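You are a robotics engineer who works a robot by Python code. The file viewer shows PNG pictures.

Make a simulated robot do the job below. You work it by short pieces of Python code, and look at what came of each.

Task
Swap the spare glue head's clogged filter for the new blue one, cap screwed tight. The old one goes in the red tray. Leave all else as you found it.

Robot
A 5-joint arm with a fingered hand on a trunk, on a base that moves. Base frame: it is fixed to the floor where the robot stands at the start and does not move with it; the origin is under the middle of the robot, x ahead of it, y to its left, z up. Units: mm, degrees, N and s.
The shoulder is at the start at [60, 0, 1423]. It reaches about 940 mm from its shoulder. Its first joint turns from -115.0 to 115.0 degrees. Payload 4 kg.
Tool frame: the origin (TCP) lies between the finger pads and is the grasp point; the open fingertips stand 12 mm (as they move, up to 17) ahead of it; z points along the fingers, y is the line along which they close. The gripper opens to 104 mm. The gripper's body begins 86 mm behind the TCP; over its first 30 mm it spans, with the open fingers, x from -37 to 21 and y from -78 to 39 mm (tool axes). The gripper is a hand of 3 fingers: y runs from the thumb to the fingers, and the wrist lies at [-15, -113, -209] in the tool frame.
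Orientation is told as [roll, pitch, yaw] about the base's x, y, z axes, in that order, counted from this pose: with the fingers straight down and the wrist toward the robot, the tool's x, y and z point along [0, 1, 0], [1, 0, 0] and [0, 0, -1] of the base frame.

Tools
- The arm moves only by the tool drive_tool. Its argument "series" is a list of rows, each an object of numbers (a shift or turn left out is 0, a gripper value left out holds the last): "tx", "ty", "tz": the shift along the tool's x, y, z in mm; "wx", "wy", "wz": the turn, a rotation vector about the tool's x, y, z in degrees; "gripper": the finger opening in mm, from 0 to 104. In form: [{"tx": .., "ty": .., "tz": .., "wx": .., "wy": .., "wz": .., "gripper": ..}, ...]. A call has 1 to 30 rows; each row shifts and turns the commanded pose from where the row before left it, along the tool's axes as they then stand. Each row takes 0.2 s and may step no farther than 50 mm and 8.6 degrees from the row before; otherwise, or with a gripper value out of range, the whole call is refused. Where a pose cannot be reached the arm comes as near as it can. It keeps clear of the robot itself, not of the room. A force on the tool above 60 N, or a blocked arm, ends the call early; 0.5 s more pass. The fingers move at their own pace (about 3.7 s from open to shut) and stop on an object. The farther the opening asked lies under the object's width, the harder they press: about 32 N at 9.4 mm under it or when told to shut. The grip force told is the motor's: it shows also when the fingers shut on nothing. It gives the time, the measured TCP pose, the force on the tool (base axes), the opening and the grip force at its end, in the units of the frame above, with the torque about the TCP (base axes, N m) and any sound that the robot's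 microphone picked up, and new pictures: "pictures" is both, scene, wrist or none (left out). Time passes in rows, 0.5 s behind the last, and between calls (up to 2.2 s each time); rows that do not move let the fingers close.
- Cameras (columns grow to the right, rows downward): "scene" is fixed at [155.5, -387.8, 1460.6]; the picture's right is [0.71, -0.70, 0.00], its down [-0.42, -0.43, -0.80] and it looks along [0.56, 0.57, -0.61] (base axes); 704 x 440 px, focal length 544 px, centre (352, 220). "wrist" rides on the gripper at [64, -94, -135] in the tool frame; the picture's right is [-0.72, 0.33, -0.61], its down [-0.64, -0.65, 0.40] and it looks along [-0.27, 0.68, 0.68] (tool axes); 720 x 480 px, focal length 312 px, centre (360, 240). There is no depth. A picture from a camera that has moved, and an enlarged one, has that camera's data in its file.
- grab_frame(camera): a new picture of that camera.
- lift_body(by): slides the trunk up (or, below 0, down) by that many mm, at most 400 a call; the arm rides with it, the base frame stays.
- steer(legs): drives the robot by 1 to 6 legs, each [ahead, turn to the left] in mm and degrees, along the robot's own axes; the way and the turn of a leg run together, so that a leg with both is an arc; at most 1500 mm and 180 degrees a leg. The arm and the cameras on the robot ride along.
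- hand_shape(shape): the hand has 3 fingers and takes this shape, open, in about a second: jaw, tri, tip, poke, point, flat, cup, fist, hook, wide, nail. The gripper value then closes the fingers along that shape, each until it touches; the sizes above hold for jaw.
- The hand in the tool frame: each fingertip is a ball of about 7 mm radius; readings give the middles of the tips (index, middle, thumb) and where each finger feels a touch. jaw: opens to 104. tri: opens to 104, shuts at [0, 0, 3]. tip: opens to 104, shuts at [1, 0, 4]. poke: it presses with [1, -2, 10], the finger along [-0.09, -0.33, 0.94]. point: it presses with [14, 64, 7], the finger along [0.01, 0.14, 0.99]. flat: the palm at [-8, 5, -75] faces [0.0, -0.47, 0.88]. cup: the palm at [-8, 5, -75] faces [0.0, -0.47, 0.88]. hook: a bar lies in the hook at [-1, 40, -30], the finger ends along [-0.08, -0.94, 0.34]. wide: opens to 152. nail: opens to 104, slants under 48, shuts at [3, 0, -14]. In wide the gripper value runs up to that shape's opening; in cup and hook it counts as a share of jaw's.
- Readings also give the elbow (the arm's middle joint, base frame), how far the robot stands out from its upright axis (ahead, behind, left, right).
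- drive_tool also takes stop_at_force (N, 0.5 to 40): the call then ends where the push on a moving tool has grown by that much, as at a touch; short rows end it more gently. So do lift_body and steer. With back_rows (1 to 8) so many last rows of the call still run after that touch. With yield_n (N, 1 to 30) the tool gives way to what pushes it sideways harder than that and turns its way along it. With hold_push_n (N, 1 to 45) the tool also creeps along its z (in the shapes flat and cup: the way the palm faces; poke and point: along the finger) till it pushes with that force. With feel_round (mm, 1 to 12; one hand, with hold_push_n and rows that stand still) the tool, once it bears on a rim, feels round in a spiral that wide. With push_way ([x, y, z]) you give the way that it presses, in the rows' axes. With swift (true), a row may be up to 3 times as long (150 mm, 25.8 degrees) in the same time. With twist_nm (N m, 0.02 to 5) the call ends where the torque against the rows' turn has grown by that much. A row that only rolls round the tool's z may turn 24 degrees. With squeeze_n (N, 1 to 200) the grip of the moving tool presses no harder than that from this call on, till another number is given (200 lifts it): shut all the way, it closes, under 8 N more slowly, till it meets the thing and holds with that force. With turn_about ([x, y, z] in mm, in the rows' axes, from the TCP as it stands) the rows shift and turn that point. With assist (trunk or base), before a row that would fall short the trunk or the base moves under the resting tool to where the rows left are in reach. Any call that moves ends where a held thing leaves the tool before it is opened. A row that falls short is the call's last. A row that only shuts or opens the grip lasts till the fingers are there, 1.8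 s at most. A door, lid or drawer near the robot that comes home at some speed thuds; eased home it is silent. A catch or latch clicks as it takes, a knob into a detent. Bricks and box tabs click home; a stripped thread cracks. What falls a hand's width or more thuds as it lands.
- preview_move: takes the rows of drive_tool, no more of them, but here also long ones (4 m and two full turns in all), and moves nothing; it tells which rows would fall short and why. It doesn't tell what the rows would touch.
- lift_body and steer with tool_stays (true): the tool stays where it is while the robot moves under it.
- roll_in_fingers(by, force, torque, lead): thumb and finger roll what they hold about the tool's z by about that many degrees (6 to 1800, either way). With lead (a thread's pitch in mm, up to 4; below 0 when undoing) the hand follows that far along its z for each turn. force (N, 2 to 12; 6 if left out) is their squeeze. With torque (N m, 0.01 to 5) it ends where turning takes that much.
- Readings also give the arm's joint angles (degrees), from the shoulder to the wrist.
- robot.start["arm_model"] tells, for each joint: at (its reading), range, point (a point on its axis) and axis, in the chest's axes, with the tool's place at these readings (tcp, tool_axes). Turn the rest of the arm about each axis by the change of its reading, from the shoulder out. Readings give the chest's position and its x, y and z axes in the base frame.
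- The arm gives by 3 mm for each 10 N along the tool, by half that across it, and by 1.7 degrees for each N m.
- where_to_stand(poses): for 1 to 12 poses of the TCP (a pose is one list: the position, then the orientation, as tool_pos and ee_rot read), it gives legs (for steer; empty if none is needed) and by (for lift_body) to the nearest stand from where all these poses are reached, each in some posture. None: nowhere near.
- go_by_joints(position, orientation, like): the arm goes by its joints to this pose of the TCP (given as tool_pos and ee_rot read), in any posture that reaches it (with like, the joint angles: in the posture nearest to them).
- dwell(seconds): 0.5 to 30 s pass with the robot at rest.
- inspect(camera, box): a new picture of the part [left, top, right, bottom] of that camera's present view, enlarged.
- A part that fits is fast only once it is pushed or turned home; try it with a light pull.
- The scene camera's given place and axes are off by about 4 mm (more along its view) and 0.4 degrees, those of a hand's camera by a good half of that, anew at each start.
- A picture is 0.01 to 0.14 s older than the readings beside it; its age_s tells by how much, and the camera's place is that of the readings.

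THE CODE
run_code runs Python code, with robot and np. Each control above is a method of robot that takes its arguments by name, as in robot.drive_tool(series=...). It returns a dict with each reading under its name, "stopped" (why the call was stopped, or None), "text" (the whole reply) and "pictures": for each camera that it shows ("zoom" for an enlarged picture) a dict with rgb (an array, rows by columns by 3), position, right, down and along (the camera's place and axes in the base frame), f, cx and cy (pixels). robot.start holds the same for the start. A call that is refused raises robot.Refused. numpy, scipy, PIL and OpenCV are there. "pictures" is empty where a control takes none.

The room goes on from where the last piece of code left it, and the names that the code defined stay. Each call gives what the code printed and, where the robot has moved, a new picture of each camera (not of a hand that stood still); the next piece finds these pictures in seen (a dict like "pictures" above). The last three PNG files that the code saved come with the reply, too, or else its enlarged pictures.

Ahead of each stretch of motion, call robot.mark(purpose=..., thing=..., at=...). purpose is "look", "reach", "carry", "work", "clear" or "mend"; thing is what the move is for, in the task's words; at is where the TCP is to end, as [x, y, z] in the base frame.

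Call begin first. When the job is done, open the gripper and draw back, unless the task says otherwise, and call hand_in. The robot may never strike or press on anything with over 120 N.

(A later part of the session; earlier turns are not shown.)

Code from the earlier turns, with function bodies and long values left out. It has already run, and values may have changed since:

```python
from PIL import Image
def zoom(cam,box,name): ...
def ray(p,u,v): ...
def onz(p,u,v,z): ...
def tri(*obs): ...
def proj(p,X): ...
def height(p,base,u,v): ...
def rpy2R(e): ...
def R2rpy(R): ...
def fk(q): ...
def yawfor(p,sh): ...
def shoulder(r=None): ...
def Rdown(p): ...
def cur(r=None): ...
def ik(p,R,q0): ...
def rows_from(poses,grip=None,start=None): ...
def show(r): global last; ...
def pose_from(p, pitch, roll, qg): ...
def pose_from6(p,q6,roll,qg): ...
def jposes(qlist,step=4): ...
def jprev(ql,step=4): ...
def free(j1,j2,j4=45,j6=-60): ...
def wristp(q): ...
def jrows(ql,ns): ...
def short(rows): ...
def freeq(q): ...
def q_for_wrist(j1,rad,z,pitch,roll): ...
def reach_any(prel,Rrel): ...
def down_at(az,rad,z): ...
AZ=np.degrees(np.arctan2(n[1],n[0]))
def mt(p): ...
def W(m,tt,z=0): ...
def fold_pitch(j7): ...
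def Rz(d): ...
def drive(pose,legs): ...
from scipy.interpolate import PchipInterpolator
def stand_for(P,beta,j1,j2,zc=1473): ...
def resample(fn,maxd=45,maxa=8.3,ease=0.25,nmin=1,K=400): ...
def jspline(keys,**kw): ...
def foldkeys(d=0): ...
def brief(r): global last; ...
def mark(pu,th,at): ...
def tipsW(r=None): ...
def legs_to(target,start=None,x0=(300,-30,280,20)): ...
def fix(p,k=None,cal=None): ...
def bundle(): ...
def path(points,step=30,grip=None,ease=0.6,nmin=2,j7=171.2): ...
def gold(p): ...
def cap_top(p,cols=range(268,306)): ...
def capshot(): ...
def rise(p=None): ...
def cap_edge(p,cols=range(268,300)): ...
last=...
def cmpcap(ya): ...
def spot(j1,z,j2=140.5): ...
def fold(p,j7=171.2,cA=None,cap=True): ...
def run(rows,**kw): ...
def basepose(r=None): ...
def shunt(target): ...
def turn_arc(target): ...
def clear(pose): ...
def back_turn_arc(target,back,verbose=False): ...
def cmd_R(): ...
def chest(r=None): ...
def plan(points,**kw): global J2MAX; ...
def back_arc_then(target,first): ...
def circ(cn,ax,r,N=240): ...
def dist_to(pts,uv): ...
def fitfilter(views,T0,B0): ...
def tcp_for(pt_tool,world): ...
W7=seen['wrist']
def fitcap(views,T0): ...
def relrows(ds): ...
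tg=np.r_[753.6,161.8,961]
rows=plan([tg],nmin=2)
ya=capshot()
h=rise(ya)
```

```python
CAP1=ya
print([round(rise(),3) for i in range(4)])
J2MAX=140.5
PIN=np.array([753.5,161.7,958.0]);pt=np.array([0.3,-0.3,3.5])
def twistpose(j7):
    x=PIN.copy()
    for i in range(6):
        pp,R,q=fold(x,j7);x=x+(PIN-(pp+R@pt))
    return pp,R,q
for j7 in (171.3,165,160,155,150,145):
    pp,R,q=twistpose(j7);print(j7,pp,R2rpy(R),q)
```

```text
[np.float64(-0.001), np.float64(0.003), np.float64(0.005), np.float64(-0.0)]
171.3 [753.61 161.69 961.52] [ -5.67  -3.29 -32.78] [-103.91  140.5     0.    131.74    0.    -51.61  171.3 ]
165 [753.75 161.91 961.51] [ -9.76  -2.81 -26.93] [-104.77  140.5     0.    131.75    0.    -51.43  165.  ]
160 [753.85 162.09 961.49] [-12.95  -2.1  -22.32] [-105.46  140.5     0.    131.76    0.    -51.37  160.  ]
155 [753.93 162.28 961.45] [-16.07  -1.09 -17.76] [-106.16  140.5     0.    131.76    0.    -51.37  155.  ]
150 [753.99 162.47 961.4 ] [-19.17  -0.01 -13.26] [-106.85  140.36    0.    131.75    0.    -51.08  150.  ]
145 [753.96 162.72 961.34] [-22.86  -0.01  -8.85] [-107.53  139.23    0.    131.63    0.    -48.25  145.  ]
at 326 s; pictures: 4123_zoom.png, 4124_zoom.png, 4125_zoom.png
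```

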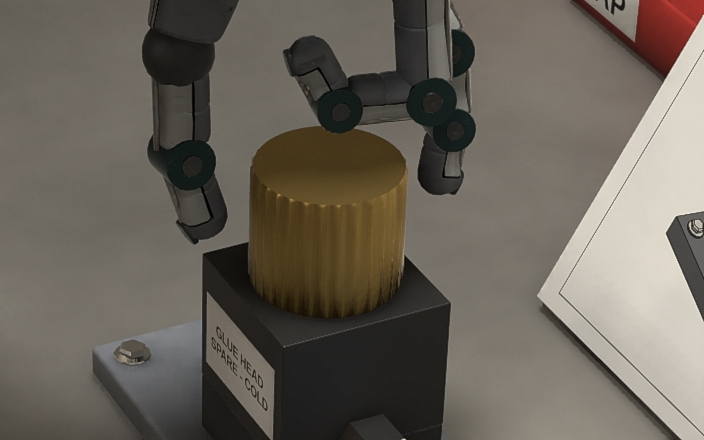

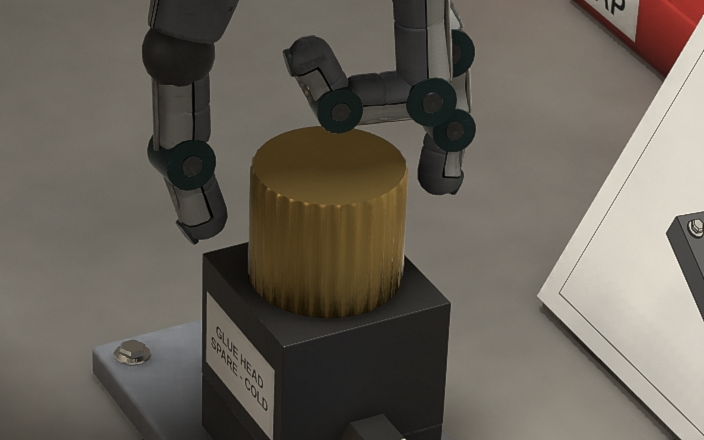

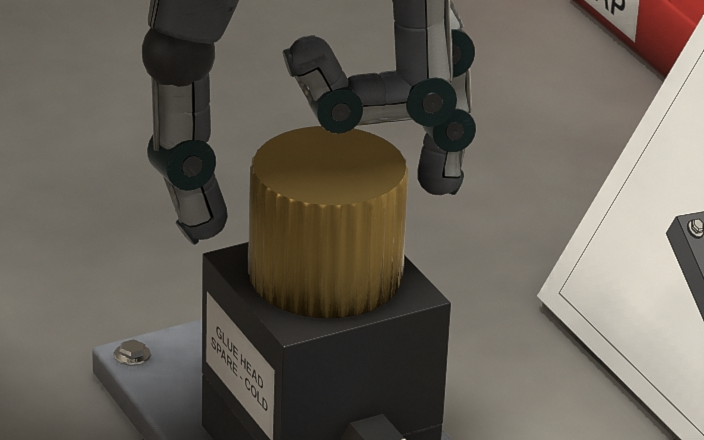

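```python
pc,Rcmd=cmd_R();print(pc,R2rpy(Rcmd))
p0,Rm=cur()
js=[164,158,153]
poses=[]
for i,j in enumerate(js):
    pp,R,q=twistpose(j);w=(i+1)/len(js);poses.append(fold(p0*(1-w)+pp*w,j)[:2])
rows=rows_from(poses,start=((pc+p0)/2 if np.linalg.norm(pc-p0)<2.5 else pc,Rcmd));print(rows,short(rows))
mark('work','cap of the spare glue head',poses[-1][0])
r=run(rows)
assert np.linalg.norm(cur()[0]-poses[-1][0])<3
r=brief(robot.drive_tool(series=[{'gripper':0}],squeeze_n=28))
poses=[twistpose(j)[:2] for j in np.linspace(153,171,19)]
rows=rows_from(poses[1:],start=poses[0])
r=run(rows,twist_nm=0.45)
ya=capshot();h=rise(ya);print('rise',h)
im=np.hstack([gold(CAP1)[90:330,230:430],gold(ya)[90:330,230:430]])
Image.fromarray(np.clip(im*1.6,0,255).astype('uint8')).resize((1200,720),Image.BICUBIC).save('a.png')
```

```text
[758.97 168.14 962.62] [ -6.92  -2.79 -29.22]
[{'tx': -2.405, 'ty': -0.642, 'tz': 0.706, 'wx': -0.467, 'wy': -3.253, 'wz': -4.342}, {'tx': -2.635, 'ty': -0.479, 'tz': 0.718, 'wx': -0.155, 'wy': -3.63, 'wz': -5.01}, {'tx': -2.407, 'ty': -0.709, 'tz': 0.878, 'wx': -0.051, 'wy': -3.011, 'wz': -4.123}] every row is in reach
{'stopped': None, 'clock': 327.2, 'tool_pos': [753.4, 162.2, 961.1], 'ee_rot': [-17.2, -0.5, -15.8], 'contact_force': [-0.3, -0.6, -0.4], 'wrist_torque': [-0.01, 0.0, -0.02], 'width': 65.8, 'grip_force': 0.0, 'fingertips': [[-0.3, 38.8, 4.4], [-8.6, -4.1, -46.9], [0.6, -40.1, 2.9]], 'joint angles': [-106.4, 140.6, 0.0, 131.8, 0.0, -51.6, 152.9], "joints allow a turn about the tool's z of": [0.0, 0.0], 'trunk travel left (down, up)': [-986.0, 4.0], 'robot x, y, heading': [472.0, 314.7, 36.5], 'chest position': [473.2, 306.4, 1473.5], 'stops so far': 2}
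{'stopped': None, 'clock': 328.9, 'tool_pos': [754.4, 160.2, 963.0], 'ee_rot': [-17.2, -0.8, -16.5], 'contact_force': [-0.4, -4.0, 1.0], 'mean force': [0.08, -0.92, 0.02], 'wrist_torque': [-0.03, -0.1, -0.33], 'width': 40.2, 'grip_force': 28.0, 'fingertips': [[4.1, 27.3, 3.7], [-8.9, -4.2, -52.1], [2.2, -28.8, 2.9]], 'touch': [[5.1, 24.5, 3.9], None, [2.1, -24.0, 3.6]], 'joint angles': [-106.1, 140.6, 0.0, 131.8, 0.0, -51.4, 153.1], "joints allow a turn about the tool's z of": [0.0, 0.0], 'trunk travel left (down, up)': [-986.0, 4.0], 'robot x, y, heading': [471.9, 314.6, 36.4], 'chest position': [471.9, 304.7, 1473.9], 'stops so far': 2}
{'stopped': 'stopped in row 15: the torque grew by the amount asked; the commanded pose is now the measured one', 'clock': 333.4, 'tool_pos': [755.2, 163.4, 961.9], 'ee_rot': [-9.2, -2.5, -26.9], 'contact_force': [-9.0, -11.2, 0.5], 'wrist_torque': [-0.03, 0.13, 0.47], 'width': 36.5, 'grip_force': 27.9, 'fingertips': [[3.5, 26.0, 4.1], [-8.6, -2.4, -58.2], [-0.2, -30.5, 2.7]], 'touch': [[2.8, 23.1, 3.8], None, [0.8, -24.9, 3.0]], 'joint angles': [-105.3, 140.9, 0.0, 131.7, 0.0, -52.2, 165.6], "joints allow a turn about the tool's z of": [0.0, 0.0], 'trunk travel left (down, up)': [-986.0, 4.0], 'robot x, y, heading': [471.9, 314.6, 36.4], 'chest position': [471.5, 304.5, 1473.7], 'stops so far': 2, 'stopped in row 15': 'the torque grew by the amount asked; the commanded pose is now the measured one'}
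rise 0.0034599653377334672
at 333 s; pictures: scene, wrist, a.png
```

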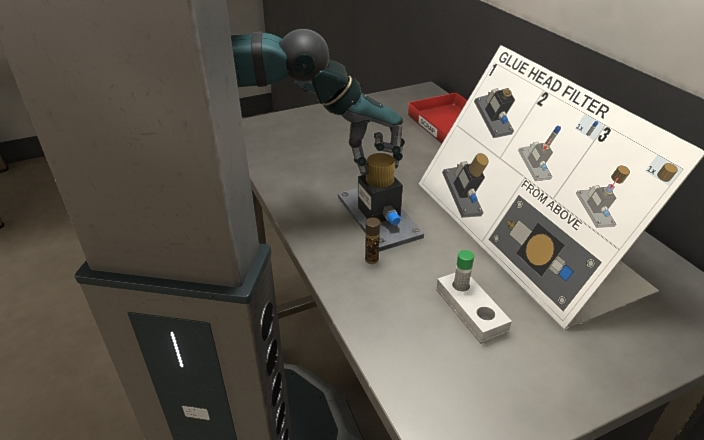

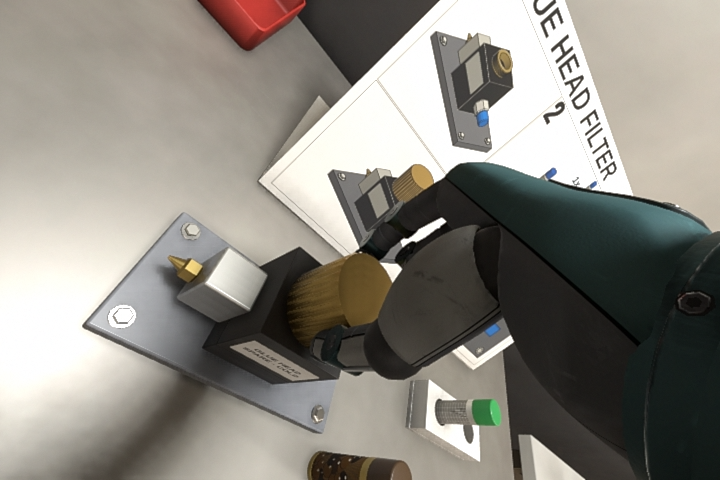

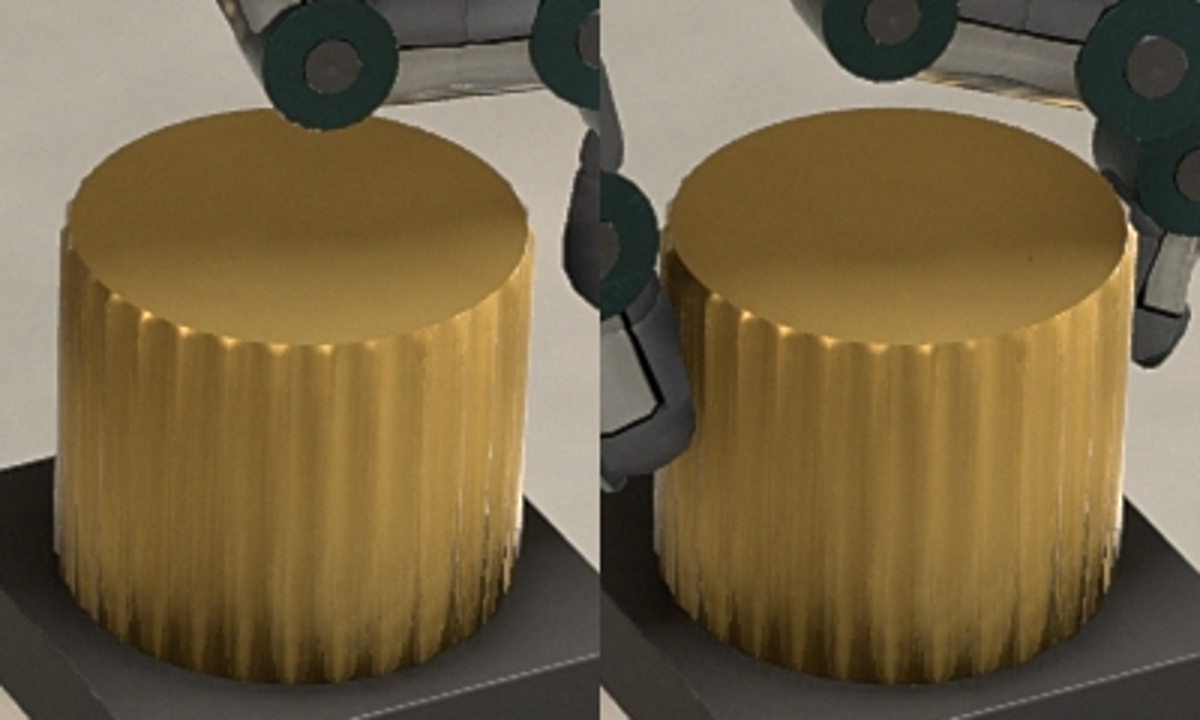

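```python
mark('clear','cap of the spare glue head',[753.5,161.7,1000])
r=brief(robot.drive_tool(series=[{'gripper':68}],squeeze_n=12))
ya=capshot();print('rise',rise(ya))
im=np.hstack([gold(CAP1)[90:330,230:430],gold(ya)[90:330,230:430]])
Image.fromarray(np.clip(im*1.6,0,255).astype('uint8')).resize((1200,720),Image.BICUBIC).save('c.png')
zo=robot.inspect(camera='scene',box=[315,180,435,300])['pictures']['zoom']
oo=tri((fix(zo),342,152),(fix(W7),299,206));print(oo)
tg=np.r_[656.5,85.8,957]
rows=plan([np.r_[753.5,161.7,995],np.r_[715,120,998],np.r_[668,92,980],tg],step=20,ease=0.9)
for i,row in enumerate(rows): row['gripper']=68 if i<5 else 44
mark('reach','clogged filter',tg)
r=run(rows)
ya=zoom('scene',[325,175,425,275],'a.png');yb=zoom('wrist',[235,255,385,375],'b.png')
```

```text
{'stopped': None, 'clock': 335.2, 'tool_pos': [756.6, 163.5, 960.4], 'ee_rot': [-9.2, -2.5, -26.9], 'contact_force': [-0.3, 0.3, 0.2], 'mean force': [-0.82, -1.84, 0.01], 'wrist_torque': [-0.01, -0.05, 0.02], 'width': 69.9, 'grip_force': 0.1, 'fingertips': [[0.5, 41.3, 4.9], [-7.8, -4.8, -47.5], [0.6, -42.8, 3.0]], 'joint angles': [-105.3, 140.9, 0.0, 131.7, 0.0, -52.2, 165.7], "joints allow a turn about the tool's z of": [0.0, 0.0], 'trunk travel left (down, up)': [-986.0, 4.0], 'robot x, y, heading': [472.0, 314.7, 36.5], 'chest position': [473.1, 306.1, 1473.3], 'stops so far': 2}
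rise 0.004106046885229622
(array([656.61,  86.34, 933.62]), [np.float64(0.4871973646298071), np.float64(0.48719736462994473)])
rows 13 J1 -104.6 -79.5 J2 140.5 140.5 end [-79.54 140.5    0.   131.57   0.   -52.77 171.2 ] every row is in reach
{'stopped': None, 'clock': 338.3, 'tool_pos': [654.4, 86.3, 956.6], 'ee_rot': [-5.2, -1.8, -57.8], 'contact_force': [0.5, -1.0, 0.5], 'wrist_torque': [-0.01, 0.0, 0.01], 'width': 44.1, 'grip_force': 0.1, 'fingertips': [[0.1, 29.6, 4.1], [-8.9, -4.6, -47.7], [-0.2, -29.5, 3.1]], 'joint angles': [-79.2, 140.6, 0.0, 131.4, 0.0, -52.9, 171.7], "joints allow a turn about the tool's z of": [0.0, 0.0], 'trunk travel left (down, up)': [-986.0, 4.0], 'robot x, y, heading': [472.0, 314.7, 36.5], 'chest position': [473.0, 306.2, 1473.3], 'stops so far': 2}
a.png (440, 704, 3) {'position': array([ 155.5, -387.8, 1460.6]), 'right': array([ 0.71, -0.7 ,  0.  ]), 'down': array([-0.42, -0.43, -0.8 ]), 'along': array([ 0.56,  0.57, -0.61]), 'f': 2395.2, 'cx': 250.8, 'cy': 198.0, 'age_s': 0.022}
b.png (480, 720, 3) {'position': array([ 666.1,  209.3, 1081.1]), 'right': array([-0.4 , -0.61,  0.69]), 'down': array([-0.91,  0.19, -0.36]), 'along': array([ 0.09, -0.77, -0.63]), 'f': 1247.3, 'cx': 560.0, 'cy': -60.0, 'age_s': 0.024}
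at 338 s; pictures: scene, wrist, c.png, a.png, b.png
```

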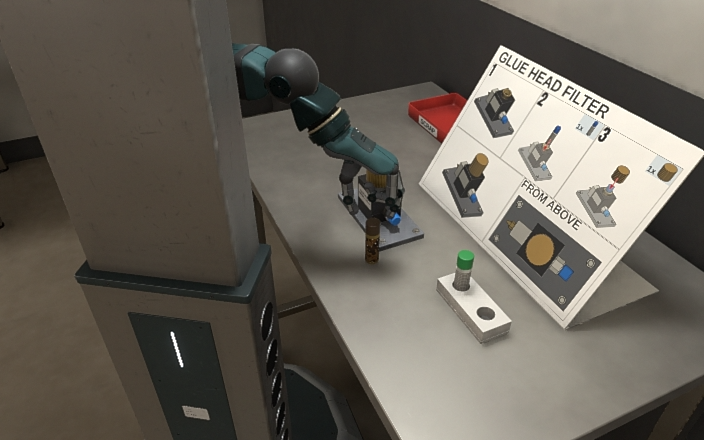

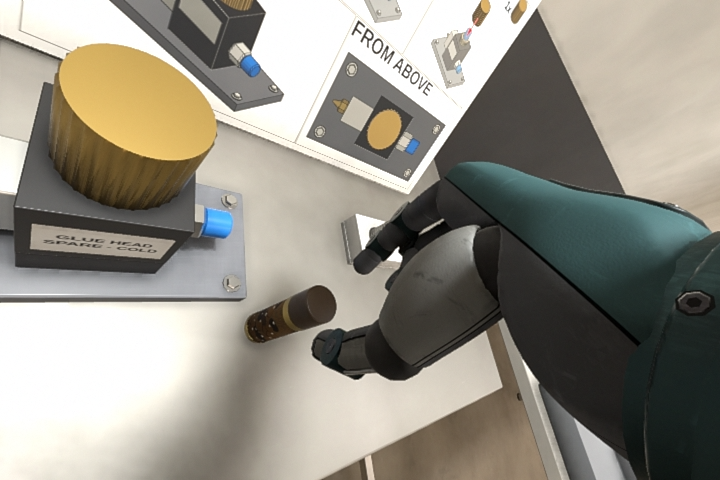

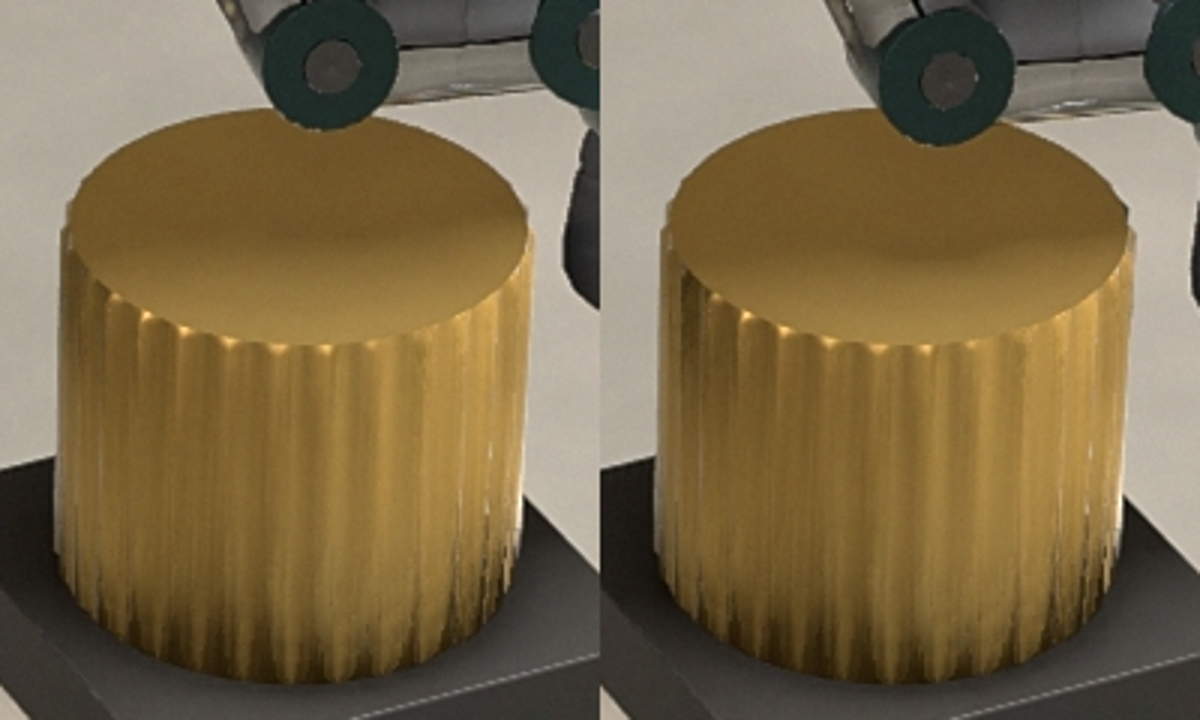

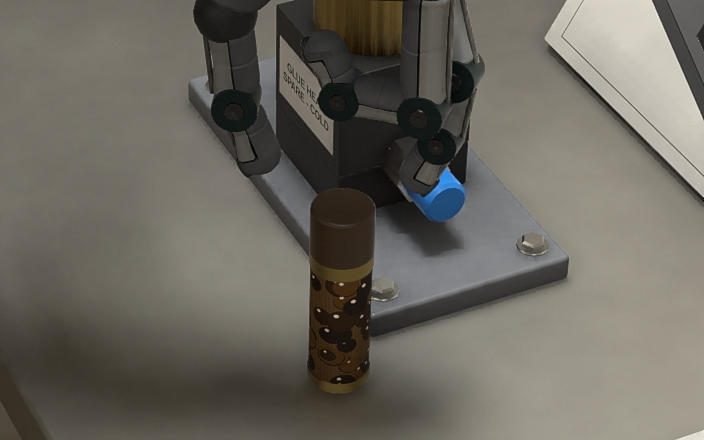

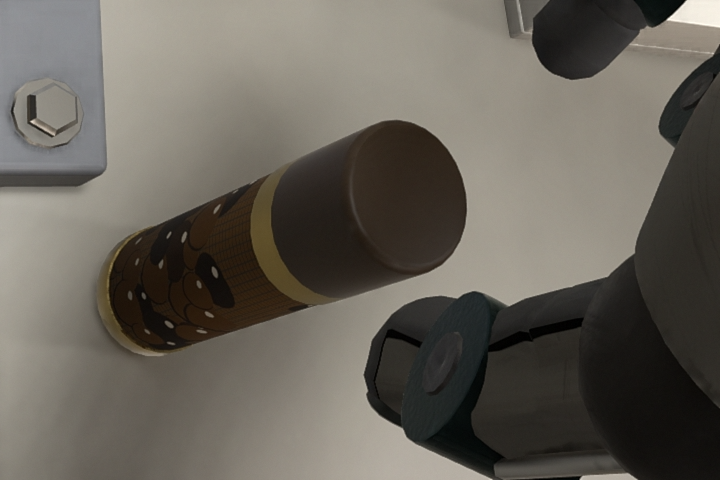

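```python
oo=tri((fix(ya),343,210),(fix(yb),407,196));print(oo)
pc,Rcmd=cmd_R();off=(cur()[0]-pc)*0.7;print(pc,off)
tg=np.r_[oo[0][:2]+[0.3,1.0],921]
rows=plan([np.r_[tg[:2],942]+off,tg+off],step=12,ease=0.9)
mark('reach','clogged filter',tg)
r=run(rows)
e=cur()[1].T@(np.r_[oo[0][:2],917.5]-cur()[0]);print('filter in tool',e)
assert abs(e[0])<2.5 and abs(e[1])<4
r=brief(robot.drive_tool(series=[{'gripper':0}],squeeze_n=12))
assert r['grip_force']>8 and r['width']>12
tg=cur()[0]+[-2,2,25]
rows=plan([tg],step=10,ease=0.9)
mark('carry','clogged filter',tg)
r=run(rows)
ya=zoom('scene',[325,175,425,275],'a.png');yb=zoom('wrist',[235,245,385,365],'b.png')
```

```text
(array([655.91,  85.1 , 931.53]), [np.float64(0.37483294261506267), np.float64(0.37483294261494093)])
[654.18  86.26 957.32] [ 0.15  0.03 -0.5 ]
rows 5 J1 -79.6 -79.4 J2 140.5 140.5 end [-79.6  140.5    0.   125.03   0.   -44.7  171.2 ] every row is in reach
{'stopped': None, 'clock': 339.6, 'tool_pos': [656.8, 85.2, 921.7], 'ee_rot': [-5.9, -3.6, -56.9], 'contact_force': [-0.1, -0.4, 0.3], 'wrist_torque': [0.01, -0.01, 0.02], 'width': 44.1, 'grip_force': 0.0, 'fingertips': [[0.1, 29.6, 4.1], [-8.9, -4.6, -47.7], [-0.2, -29.5, 3.1]], 'joint angles': [-79.6, 140.5, 0.0, 125.1, 0.0, -44.7, 171.1], "joints allow a turn about the tool's z of": [0.0, 0.0], 'trunk travel left (down, up)': [-986.0, 4.0], 'robot x, y, heading': [472.0, 314.7, 36.5], 'chest position': [473.0, 306.2, 1473.3], 'stops so far': 2}
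filter in tool [-0.37 -0.66  4.23]
{'stopped': None, 'clock': 341.9, 'tool_pos': [656.9, 85.3, 921.6], 'ee_rot': [-5.7, -3.6, -56.9], 'contact_force': [0.3, 0.1, -0.1], 'mean force': [0.14, -0.09, -0.02], 'wrist_torque': [-0.03, -0.03, 0.01], 'width': 16.7, 'grip_force': 12.3, 'fingertips': [[0.8, 12.0, 4.0], [-9.2, -2.4, -53.2], [-0.6, -20.2, 3.0]], 'touch': [[-0.1, 7.8, 3.8], None, [-0.1, -14.7, 3.3]], 'joint angles': [-79.6, 140.5, 0.0, 125.1, 0.0, -44.7, 171.1], "joints allow a turn about the tool's z of": [0.0, 0.0], 'trunk travel left (down, up)': [-986.0, 4.0], 'robot x, y, heading': [472.0, 314.7, 36.5], 'chest position': [473.1, 306.1, 1473.3], 'stops so far': 2}
rows 4 J1 -79.6 -79.4 J2 140.5 140.5 end [-79.42 140.5    0.   129.87   0.   -51.38 171.2 ] every row is in reach
{'stopped': None, 'clock': 343.2, 'tool_pos': [654.3, 87.8, 946.1], 'ee_rot': [-5.5, -2.1, -57.4], 'contact_force': [-0.7, 0.0, -0.6], 'wrist_torque': [-0.02, -0.01, -0.04], 'width': 16.7, 'grip_force': 12.3, 'fingertips': [[0.8, 12.0, 4.0], [-8.1, -3.7, -57.8], [-0.6, -20.2, 3.0]], 'touch': [[1.0, 8.2, 3.2], None, [-0.6, -16.4, 3.2]], 'joint angles': [-79.3, 140.2, 0.0, 130.0, 0.0, -50.8, 171.2], "joints allow a turn about the tool's z of": [0.0, 0.0], 'trunk travel left (down, up)': [-986.0, 4.0], 'robot x, y, heading': [472.0, 314.7, 36.5], 'chest position': [473.1, 306.0, 1473.3], 'stops so far': 2}
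a.png (440, 704, 3) {'position': array([ 155.5, -387.8, 1460.6]), 'right': array([ 0.71, -0.7 ,  0.  ]), 'down': array([-0.42, -0.43, -0.8 ]), 'along': array([ 0.56,  0.57, -0.61]), 'f': 2395.2, 'cx': 250.8, 'cy': 198.0, 'age_s': 0.015}
b.png (480, 720, 3) {'position': array([ 665.9,  213. , 1071. ]), 'right': array([-0.39, -0.61,  0.69]), 'down': array([-0.92,  0.17, -0.36]), 'along': array([ 0.1 , -0.77, -0.62]), 'f': 1247.3, 'cx': 560.0, 'cy': -20.0, 'age_s': 0.017}
at 343 s; pictures: scene, wrist, a.png, b.png
```

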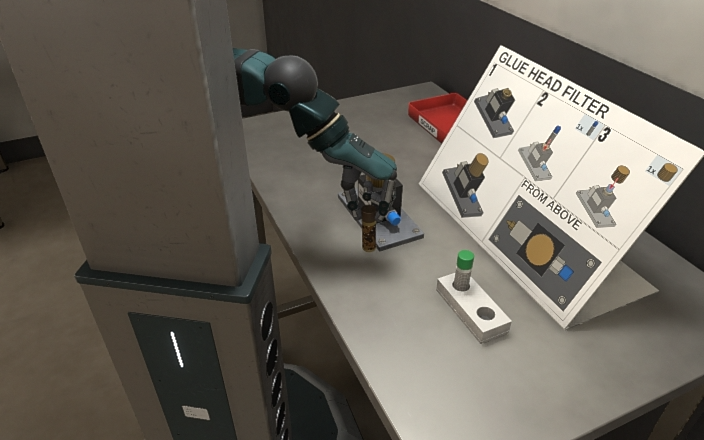

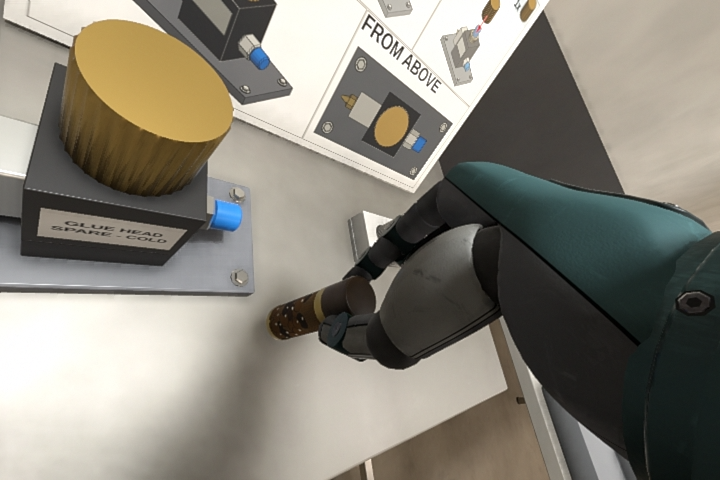

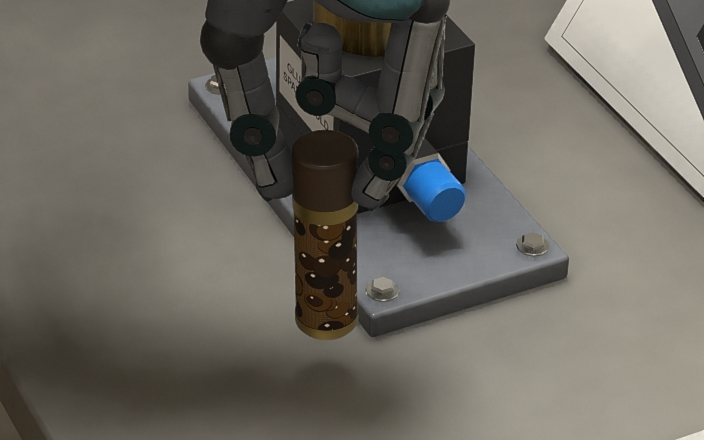

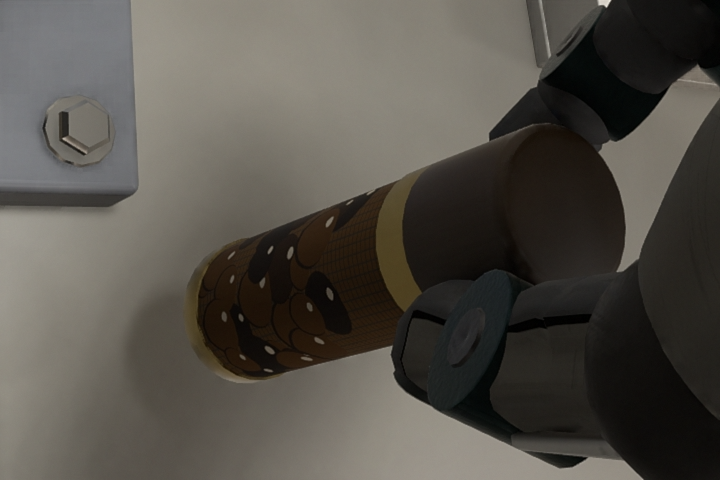

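```python
wv=np.array([-15.1,-113,-209.]);av=np.array([0,.6017,.7987])
HANDS=[(wv,40),(wv+av*45,38),(wv+av*80,34),(np.array([-10,-45,-115.]),27),(np.array([-8,-20,-100.]),26),(np.array([-6,10,-82.]),23),(np.array([-4,25,-68.]),22),
 (np.array([64,-94,-135.]),24),(np.array([0,-42,-80.]),16),(np.array([0,-42,-52.]),12),(np.array([0,-38,-20.]),10),(np.array([0,-28,3.]),8),
 (np.array([0,28,4.]),8),(np.array([3,42,-25.]),10),(np.array([-12,36,-32.]),10),(np.array([-10,6,-35.]),10)]
FILT=[(np.array([-1,-3,0.]),13),(np.array([2,-3,30.]),13),(np.array([6,-3,62.]),14)]
def boxd(P,lo,hi): return np.linalg.norm(np.maximum(np.maximum(np.array(lo)-P,P-np.array(hi)),0))
BOX={'table':([-6,-95,820],[600,905,851.5]),'head':([127,314,851],[218,494,865]),'body':([141,335,851],[204,490,975]),
 'trN':([428,551,851],[433,754,884]),'trF':([560,551,851],[565,754,884]),'trR':([428,551,851],[565,556,884]),'trL':([428,749,851],[565,754,884]),'trB':([428,551,851],[565,754,855]),
 'rack':([167,75,851],[218,195,937]),'wall':([610,-500,0],[700,2000,2500])}
for i in range(6): BOX['card%d'%i]=([290+25*i,42,851+44*i],[320+25*i,467,895+44*i])
def spheres(q,pose,zc=1473.4,filt=True):
    Q=Rz(pose[2]);c=np.r_[pose[:2],zc];p,R=fk(q);out=[(c+Q@(p+R@v),r) for v,r in HANDS+(FILT if filt else [])]
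    a=np.radians(q[1]+6.3);d=np.radians(-q[0]);el=c+Q@np.array([60+341.4*np.sin(a)*np.cos(d),341.4*np.sin(a)*np.sin(d),341.4*np.cos(a)])
    return out+[(el+(out[0][0]-el)*s,46) for s in (0,.2,.4,.6,.8)]
def gap(q,pose,**kw):
    best=(1e9,)
    for i,(P,r) in enumerate(spheres(q,pose,**kw)):
        M_=np.r_[mt(P),P[2]]
        for k,(lo,hi) in BOX.items():
            d=boxd(M_,lo,hi)-r
            if d<best[0]: best=(round(d),k,i)
    return best
def colgap(q):
    p,R=fk(q);return round(min(boxd(p+R@v,[-145,-137,-1400],[-28,137,200])-r for v,r in HANDS+FILT))
q0=np.array(last['joint angles']);b0=basepose()
legs1=[[0.,float(round(AZ+10-b0[2],1))],[-110.,0.]]
b1=drive(b0,legs1);print(legs1,mt(b1),[gap(q0,drive(b0,[[0,legs1[0][1]*u]])) for u in (0,.3,.6,1)])
qE=np.array([-78,136,0,17,0,83-153,-50.])
keys=[q0,[-90,138.5,0,98,0,-72,150],[-90,137,0,62,0,-80,100],[-86,136.2,0,35,0,-78,20],qE]
K=np.array(keys,float);d=np.r_[0,np.cumsum(np.linalg.norm(np.diff(K,axis=0),axis=1))];sp=PchipInterpolator(d/d[-1],K)
print([(gap(sp(u),b1)[0],colgap(sp(u))) for u in np.linspace(0,1,25)])
poses,s0=jspline(keys,ease=0,maxd=70,maxa=11);print(len(poses),short(rows_from(poses,start=s0)))
for beta in (10,-10,-25,-35,-45,-50,-55,-58,-61,-64):
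    ps=np.r_[b0[:2],AZ+beta];S_=spheres(qE,ps)
    print(beta,gap(qE,ps),clear(ps),'wrist',mt(S_[0][0]),round(S_[0][0][2]),'tcp',mt(S_[16][0]),round(S_[16][0][2]),'tip',mt(S_[18][0]),round(S_[18][0][2]))
ps=np.r_[b0[:2],AZ-60]
for j7 in (-30,-40,-50,-60,-75,-90):
  for pit in (84,87,90,93,96):
    q=qE.copy();q[5]=pit-153;q[6]=j7;S_=spheres(q,ps);g=gap(q,ps)
    if g[0]>0: print(j7,pit,g,'tcp z',round(S_[16][0][2]),'tip z',round(S_[18][0][2]))
```

```text
[[0.0, -46.0], [-110.0, 0.0]] [-248.98  428.56] [(19, 'table', 18), (19, 'table', 18), (19, 'table', 18), (63, 'table', 18)]
[(167, 23), (143, 31), (123, 40), (123, 46), (122, 48), (131, 46), (146, 48), (152, 48), (156, 48), (161, 48), (167, 48), (171, 52), (175, 62), (177, 77), (178, 94), (178, 112), (177, 130), (176, 148), (174, 166), (171, 185), (166, 203), (161, 220), (154, 237), (146, 254), (138, 270)]
27 every row is in reach
10 (41, 'table', 0) {'column': 149, 'legR': 511, 'legL': 426} wrist [-67.56 861.28] 905 tcp [ -39.36 1096.11] 898 tip [ -13.45 1147.95] 875
-10 (-24, 'table', 7) {'column': 149, 'legR': 511, 'legL': 426} wrist [ 69.48 811.34] 905 tcp [ 176.3  1022.35] 898 tip [ 218.38 1062.21] 875
-25 (-24, 'table', 7) {'column': 114, 'legR': 511, 'legL': 426} wrist [156.44 744.56] 905 tcp [314.23 920.74] 898 tip [365.19 948.35] 875
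-35 (-24, 'table', 7) {'column': 92, 'legR': 511, 'legL': 426} wrist [203.47 688.46] 905 tcp [389.46 834.56] 898 tip [444.44 852.9 ] 875
-45 (-24, 'table', 7) {'column': 70, 'legR': 511, 'legL': 426} wrist [240.05 625.04] 905 tcp [448.58 736.62] 898 tip [505.92 745.14] 875
-50 (-24, 'table', 7) {'column': 60, 'legR': 511, 'legL': 426} wrist [254.06 591.19] 905 tcp [471.52 684.17] 898 tip [529.38 687.65] 875
-55 (-24, 'table', 7) {'column': 51, 'legR': 511, 'legL': 426} wrist [265.06 556.24] 905 tcp [489.8  629.91] 898 tip [547.74 628.34] 875
-58 (-24, 'table', 7) {'column': 46, 'legR': 511, 'legL': 426} wrist [270.19 534.86] 905 tcp [498.48 596.67] 898 tip [556.25 592.07] 875
-61 (-24, 'table', 7) {'column': 41, 'legR': 511, 'legL': 426} wrist [274.18 513.23] 905 tcp [505.4  563.01] 898 tip [562.86 555.4 ] 875
-64 (-24, 'table', 7) {'column': 36, 'legR': 511, 'legL': 426} wrist [277.04 491.43] 905 tcp [510.55 529.04] 898 tip [567.53 518.43] 875
at 343 s; pictures: scene, wrist
```

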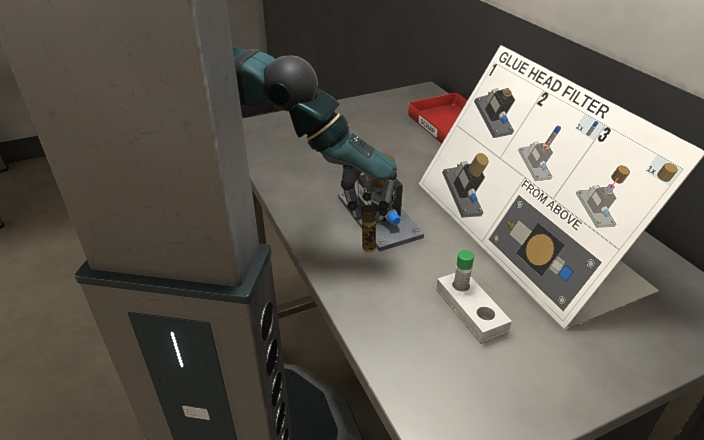

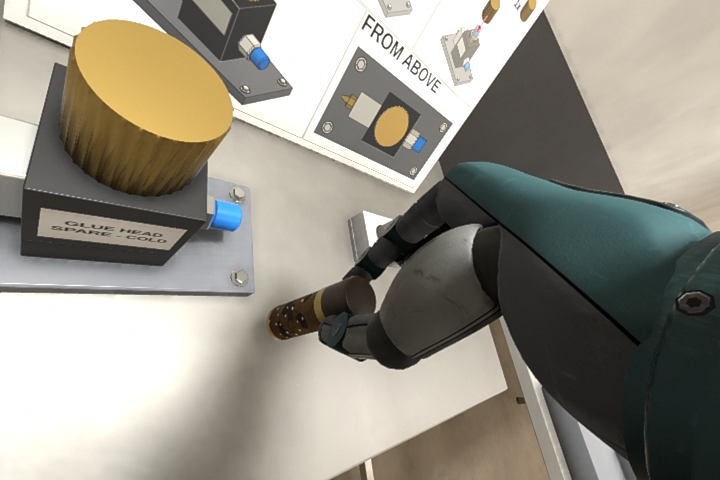

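```python
qE=np.array([-76,135,0,16,0,80-151,60.])
keys=[q0,[-90,138.5,0,98,0,-72,158],[-90,137,0,62,0,-80,125],[-84,135.6,0,35,0,-78,88],qE]
K=np.array(keys,float);d=np.r_[0,np.cumsum(np.linalg.norm(np.diff(K,axis=0),axis=1))];sp=PchipInterpolator(d/d[-1],K)
for beta,back in ((10,110),(5,50),(0,0),(3,0),(-3,0),(6,0)):
    b1=drive(b0,[[0,AZ+beta-b0[2]],[-back,0]])
    print(beta,back,min(gap(sp(u),b1) for u in np.linspace(0,1,40)),min(colgap(sp(u)) for u in np.linspace(0,1,40)))
poses,s0=jspline(keys,ease=0.15,maxd=48,maxa=8.3);print(len(poses),short(rows_from(poses,start=s0)[:30]))
for beta in (10,-10,-25,-35,-40,-45,-50,-53,-56,-59):
    ps=np.r_[b0[:2],AZ+beta];S_=spheres(qE,ps)
    print(beta,gap(qE,ps),clear(ps)['column'],'wrist',mt(S_[0][0]),round(S_[0][0][2]),'tcp',mt(S_[16][0]),round(S_[16][0][2]),'tip',mt(S_[18][0]),round(S_[18][0][2]))
ps=np.r_[b0[:2],AZ-56]
for j7 in (30,40,50,60,75,90):
  for pit in (78,81,84,87,90,93,96):
    q=qE.copy();q[5]=pit-151;q[6]=j7;S_=spheres(q,ps);g=gap(q,ps)
    if g[0]>2: print(j7,pit,g,'tcp z',round(S_[16][0][2]),'tip z',round(S_[18][0][2]))
```

```text
10 110 (113, 'table', 7) 23
5 50 (47, 'table', 0) 23
0 0 (-12, 'table', 5) 23
3 0 (6, 'table', 0) 23
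-3 0 (-23, 'table', 5) 23
6 0 (19, 'table', 0) 23
26 23: the arm would meet the robot's body; short by 17.0 mm and 3.0 degrees
10 (39, 'table', 0) 149 wrist [-52.16 875.49] 915 tcp [ -75.85 1108.46] 949 tip [-108.01 1161.78] 945
-10 (24, 'table', 0) 149 wrist [ 88.81 819.42] 915 tcp [ 146.24 1046.44] 949 tip [ 134.25 1107.55] 945
-25 (24, 'table', 0) 114 wrist [177.2  747.36] 915 tcp [291.43 951.78] 949 tip [ 295.66 1013.92] 945
-35 (24, 'table', 0) 92 wrist [224.4  687.61] 915 tcp [372.39 869.09] 949 tip [387.36 929.55] 945
-40 (24, 'table', 0) 81 wrist [243.92 654.88] 915 tcp [407.17 822.77] 949 tip [427.34 881.69] 945
-45 (24, 'table', 0) 70 wrist [260.52 620.57] 915 tcp [437.77 773.6 ] 949 tip [463.01 830.54] 945
-50 (24, 'table', 0) 60 wrist [274.06 584.95] 915 tcp [463.98 721.95] 949 tip [494.07 776.47] 945
-53 (23, 'body', 23) 55 wrist [280.67 563.06] 915 tcp [477.5  689.93] 949 tip [510.41 742.8 ] 945
-56 (11, 'body', 23) 49 wrist [286.13 540.85] 915 tcp [489.33 657.24] 949 tip [524.96 708.32] 945
-59 (4, 'body', 23) 44 wrist [290.42 518.38] 915 tcp [499.43 623.98] 949 tip [537.69 673.12] 945
30 78 (11, 'body', 23) tcp z 939 tip z 921
30 81 (11, 'body', 23) tcp z 926 tip z 906
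30 84 (10, 'trF', 18) tcp z 914 tip z 891
30 87 (3, 'trN', 9) tcp z 902 tip z 876
40 78 (11, 'body', 23) tcp z 944 tip z 931
40 81 (11, 'body', 23) tcp z 932 tip z 916
40 84 (11, 'body', 23) tcp z 920 tip z 901
40 87 (9, 'trN', 9) tcp z 907 tip z 886
50 78 (11, 'body', 23) tcp z 950 tip z 943
50 81 (11, 'body', 23) tcp z 938 tip z 928
50 84 (11, 'body', 23) tcp z 926 tip z 913
50 87 (11, 'body', 23) tcp z 914 tip z 898
50 90 (6, 'trN', 9) tcp z 902 tip z 883
60 78 (11, 'body', 23) tcp z 957 tip z 955
60 81 (11, 'body', 23) tcp z 945 tip z 940
60 84 (11, 'body', 23) tcp z 933 tip z 926
60 87 (11, 'body', 23) tcp z 921 tip z 911
60 90 (11, 'body', 23) tcp z 908 tip z 896
60 93 (5, 'trN', 9) tcp z 896 tip z 881
75 78 (11, 'body', 23) tcp z 967 tip z 975
75 81 (11, 'body', 23) tcp z 955 tip z 960
75 84 (11, 'body', 23) tcp z 943 tip z 946
75 87 (11, 'body', 23) tcp z 931 tip z 931
75 90 (11, 'body', 23) tcp z 919 tip z 916
75 93 (7, 'trN', 4) tcp z 907 tip z 901
90 78 (11, 'body', 23) tcp z 977 tip z 995
90 81 (11, 'body', 23) tcp z 966 tip z 980
90 84 (11, 'body', 23) tcp z 954 tip z 966
90 87 (11, 'body', 23) tcp z 941 tip z 951
90 90 (11, 'body', 23) tcp z 929 tip z 936
90 93 (5, 'trN', 4) tcp z 917 tip z 921
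at 343 s; pictures: scene, wrist
```

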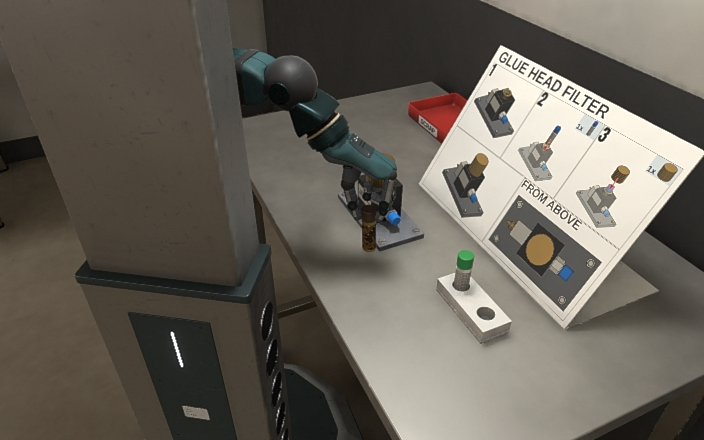

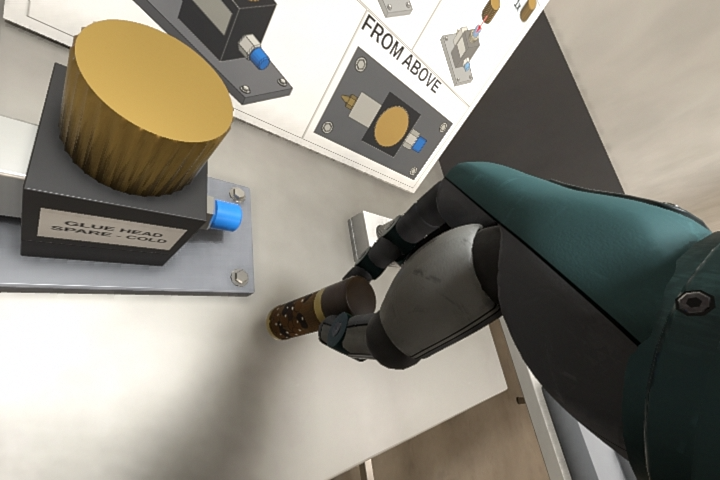

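```python
BOX['body']=([141,335,851],[204,436,975]);BOX['noz']=([155,430,851],[190,490,930])
qE=np.array([-76,136.6,0,13.5,0,78-150.1,45.])
keys=[q0,[-88,139,0,98,0,-70,160],[-89,138,0,62,0,-78,125],[-85,137.3,0,35,0,-78,82],qE]
K=np.array(keys,float);d=np.r_[0,np.cumsum(np.linalg.norm(np.diff(K,axis=0),axis=1))];sp=PchipInterpolator(d/d[-1],K)
for beta in (4,6,8,10,12,15):
    b1=np.r_[b0[:2],AZ+beta];g=[gap(sp(u),b1) for u in np.linspace(0,1,30)]
    print(beta,min(g),[x[0] for x in g])
print([colgap(sp(u)) for u in np.linspace(0,1,30)])
c,A=chest();dirn=A@(wristp(qE)-[60,0,0]);dirn/=np.linalg.norm(dirn)
def unfold_rows(e):
    poses,s0=jspline(keys,ease=0.25,maxd=48,maxa=8.3);N=len(poses)
    c,A=chest();dirn=A@(wristp(qE)-[60,0,0]);dirn/=np.linalg.norm(dirn)
    poses=[(p+dirn*e*min(1,max(0,(i-N+10)/7)),R) for i,(p,R) in enumerate(poses)]
    return rows_from(poses,start=s0),poses
for e in (-2,-1,0,1,2,3,5,8):
    rows,_=unfold_rows(e);print(e,len(rows),short(rows[:30]))
```

```text
4 (9, 'table', 0) [90, 72, 58, 43, 35, 34, 37, 27, 18, 15, 17, 22, 29, 37, 40, 42, 42, 42, 41, 38, 31, 27, 24, 26, 20, 15, 11, 9, 13, 21]
6 (17, 'table', 7) [81, 64, 50, 36, 30, 31, 35, 27, 19, 17, 20, 26, 34, 42, 44, 46, 48, 48, 48, 47, 46, 43, 40, 36, 32, 26, 21, 18, 19, 24]
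8 (19, 'table', 7) [72, 56, 42, 30, 25, 27, 33, 27, 20, 19, 23, 30, 40, 46, 48, 51, 53, 55, 55, 55, 54, 53, 50, 47, 43, 38, 33, 29, 27, 29]
10 (19, 'table', 6) [63, 48, 34, 24, 19, 23, 31, 28, 21, 21, 26, 35, 45, 49, 53, 56, 59, 61, 63, 63, 63, 62, 61, 58, 55, 50, 45, 40, 37, 37]
12 (14, 'table', 6) [55, 41, 27, 18, 14, 20, 29, 28, 22, 23, 30, 40, 48, 52, 57, 61, 65, 68, 70, 71, 72, 72, 71, 69, 66, 62, 57, 53, 49, 47]
15 (7, 'table', 6) [43, 29, 16, 9, 7, 15, 27, 29, 24, 27, 36, 47, 52, 57, 63, 69, 74, 78, 81, 84, 85, 86, 86, 86, 84, 81, 76, 72, 67, 64]
[23, 27, 31, 35, 40, 43, 45, 46, 47, 48, 48, 49, 49, 50, 50, 51, 54, 63, 75, 91, 108, 126, 145, 165, 185, 206, 226, 246, 266, 286]
-2 30 27: the arm would meet the robot's body; short by 18.0 mm and 4.0 degrees
-1 30 28: the arm would meet the robot's body; short by 22.0 mm and 5.0 degrees
0 30 29: the arm would meet the robot's body; short by 12.0 mm and 2.0 degrees
1 30 30: the arm would meet the robot's body; short by 6.0 mm and 1.0 degrees
2 30 every row is in reach
3 30 every row is in reach
5 30 30: the arm is stretched; short by 10.0 mm and 2.0 degrees
8 30 28: the arm would meet the robot's body; short by 28.0 mm and 6.0 degrees
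at 343 s; pictures: scene, wrist
```

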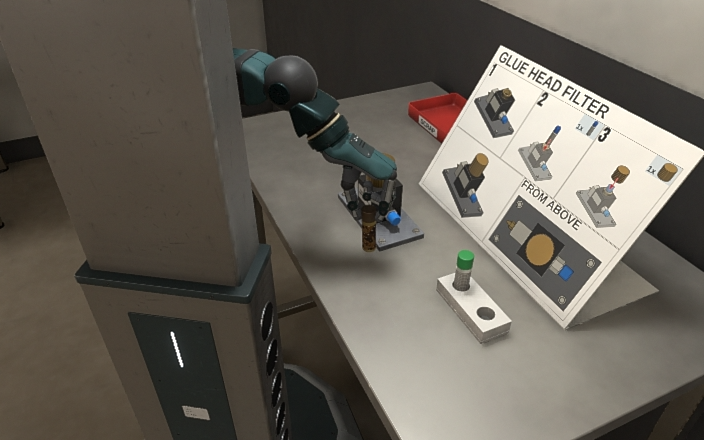

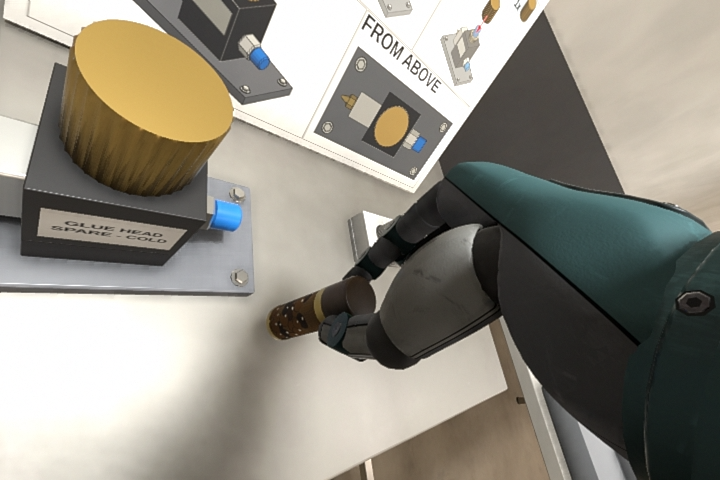

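```python
qE=np.array([-74,136.8,0,13.5,0,78-150.3,45.])
def mkkeys():
    global keys,sp
    keys=[np.array(last['joint angles']),[-84,139,0,98,0,-70,160],[-86,138,0,62,0,-78,125],[-85,137.5,0,35,0,-78,82],qE]
    K=np.array(keys,float);d=np.r_[0,np.cumsum(np.linalg.norm(np.diff(K,axis=0),axis=1))];sp=PchipInterpolator(d/d[-1],K)
mkkeys()
legs1=[[-20.,float(round(AZ+9-b0[2],1))]];b1=drive(b0,legs1)
g=min(gap(sp(u),b1) for u in np.linspace(0,1,40));print(mt(b1),g,min(colgap(sp(u)) for u in np.linspace(0,1,40)))
for beta in (-45,-50,-53,-56):
    ps=np.r_[b1[:2],AZ+beta];q=qE.copy();q[5]+=9;S_=spheres(q,ps)
    print(beta,gap(qE,ps),gap(q,ps),'wrist',mt(S_[0][0]),round(S_[0][0][2]),'tcp',mt(S_[16][0]),round(S_[16][0][2]),'tip',mt(S_[18][0]),round(S_[18][0][2]))
assert g[0]>28
mark('carry','clogged filter',spheres(keys[0],b1)[16][0])
r=brief(robot.steer(legs=legs1))
b1=basepose();mkkeys();print(mt(b1),b1[2]-AZ,min(gap(sp(u),b1) for u in np.linspace(0,1,40)))
for e in (0,1,1.5,2,2.5,3,4):
    rows,_=unfold_rows(e);print(e,len(rows),short(rows[:30]))
```

```text
[-157.06  437.25] (28, 'table', 7) 23
-45 (20, 'table', 0) (4, 'trL', 17) wrist [247.12 595.11] 911 tcp [433.68 740.56] 907 tip [462.72 792.48] 888
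-50 (20, 'table', 0) (-2, 'trL', 18) wrist [259.34 559.28] 911 tcp [457.86 687.92] 907 tip [491.32 737.11] 888
-53 (16, 'noz', 23) (0, 'trN', 10) wrist [265.16 537.32] 911 tcp [470.14 655.4 ] 907 tip [506.13 702.77] 888
-56 (11, 'noz', 23) (4, 'trN', 10) wrist [269.82 515.09] 911 tcp [480.7  622.27] 907 tip [519.11 667.7 ] 888
Traceback (most recent call last):
  File "code78", line 13, in <module>
    assert g[0]>28
           ^^^^^^^
AssertionError
at 343 s; pictures: none, as the robot has not moved
```

```python
legs1=[[-17.,float(round(AZ+9.5-b0[2],1))]];b1=drive(b0,legs1)
g=min(gap(sp(u),b1) for u in np.linspace(0,1,40));print(g);assert g[0]>=24
mark('carry','clogged filter',spheres(keys[0],b1)[16][0])
r=brief(robot.steer(legs=legs1))
b1=basepose();mkkeys();print(mt(b1),b1[2]-AZ,[gap(sp(u),b1)[0] for u in np.linspace(0,1,30)])
for e in (0,1,1.5,2,2.5,3,4):
    rows,_=unfold_rows(e);print(e,len(rows),short(rows[:30]))
```

```text
(27, 'table', 7)
{'stopped': None, 'clock': 345.9, 'tool_pos': [426.2, 20.7, 946.1], 'ee_rot': [-5.5, -1.9, -103.1], 'contact_force': [0.0, -0.3, -0.7], 'wrist_torque': [0.0, 0.03, -0.03], 'width': 16.3, 'grip_force': 12.1, 'fingertips': [[0.8, 12.0, 4.0], [-8.3, -1.7, -59.4], [1.2, -20.8, 3.5]], 'touch': [[1.7, 7.8, 4.1], None, [0.7, -14.9, 2.8]], 'joint angles': [-79.2, 140.2, 0.0, 129.9, 0.0, -50.7, 171.2], 'trunk travel left (down, up)': [-986.0, 4.0], 'robot x, y, heading': [458.6, 298.4, -9.5], 'chest position': [457.2, 302.2, 1472.4], 'stops so far': 2}
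[-154.51  438.76] 10.285338640761106 [75, 65, 54, 45, 42, 44, 42, 32, 28, 29, 34, 42, 52, 59, 61, 64, 66, 69, 71, 72, 74, 75, 76, 75, 71, 66, 58, 49, 41, 37]
0 30 every row is in reach
1 30 every row is in reach
1.5 30 every row is in reach
2 30 every row is in reach
2.5 30 every row is in reach
3 30 every row is in reach
4 30 29: the arm is stretched; short by 22.0 mm and 4.0 degrees
at 346 s; pictures: scene, wrist
```

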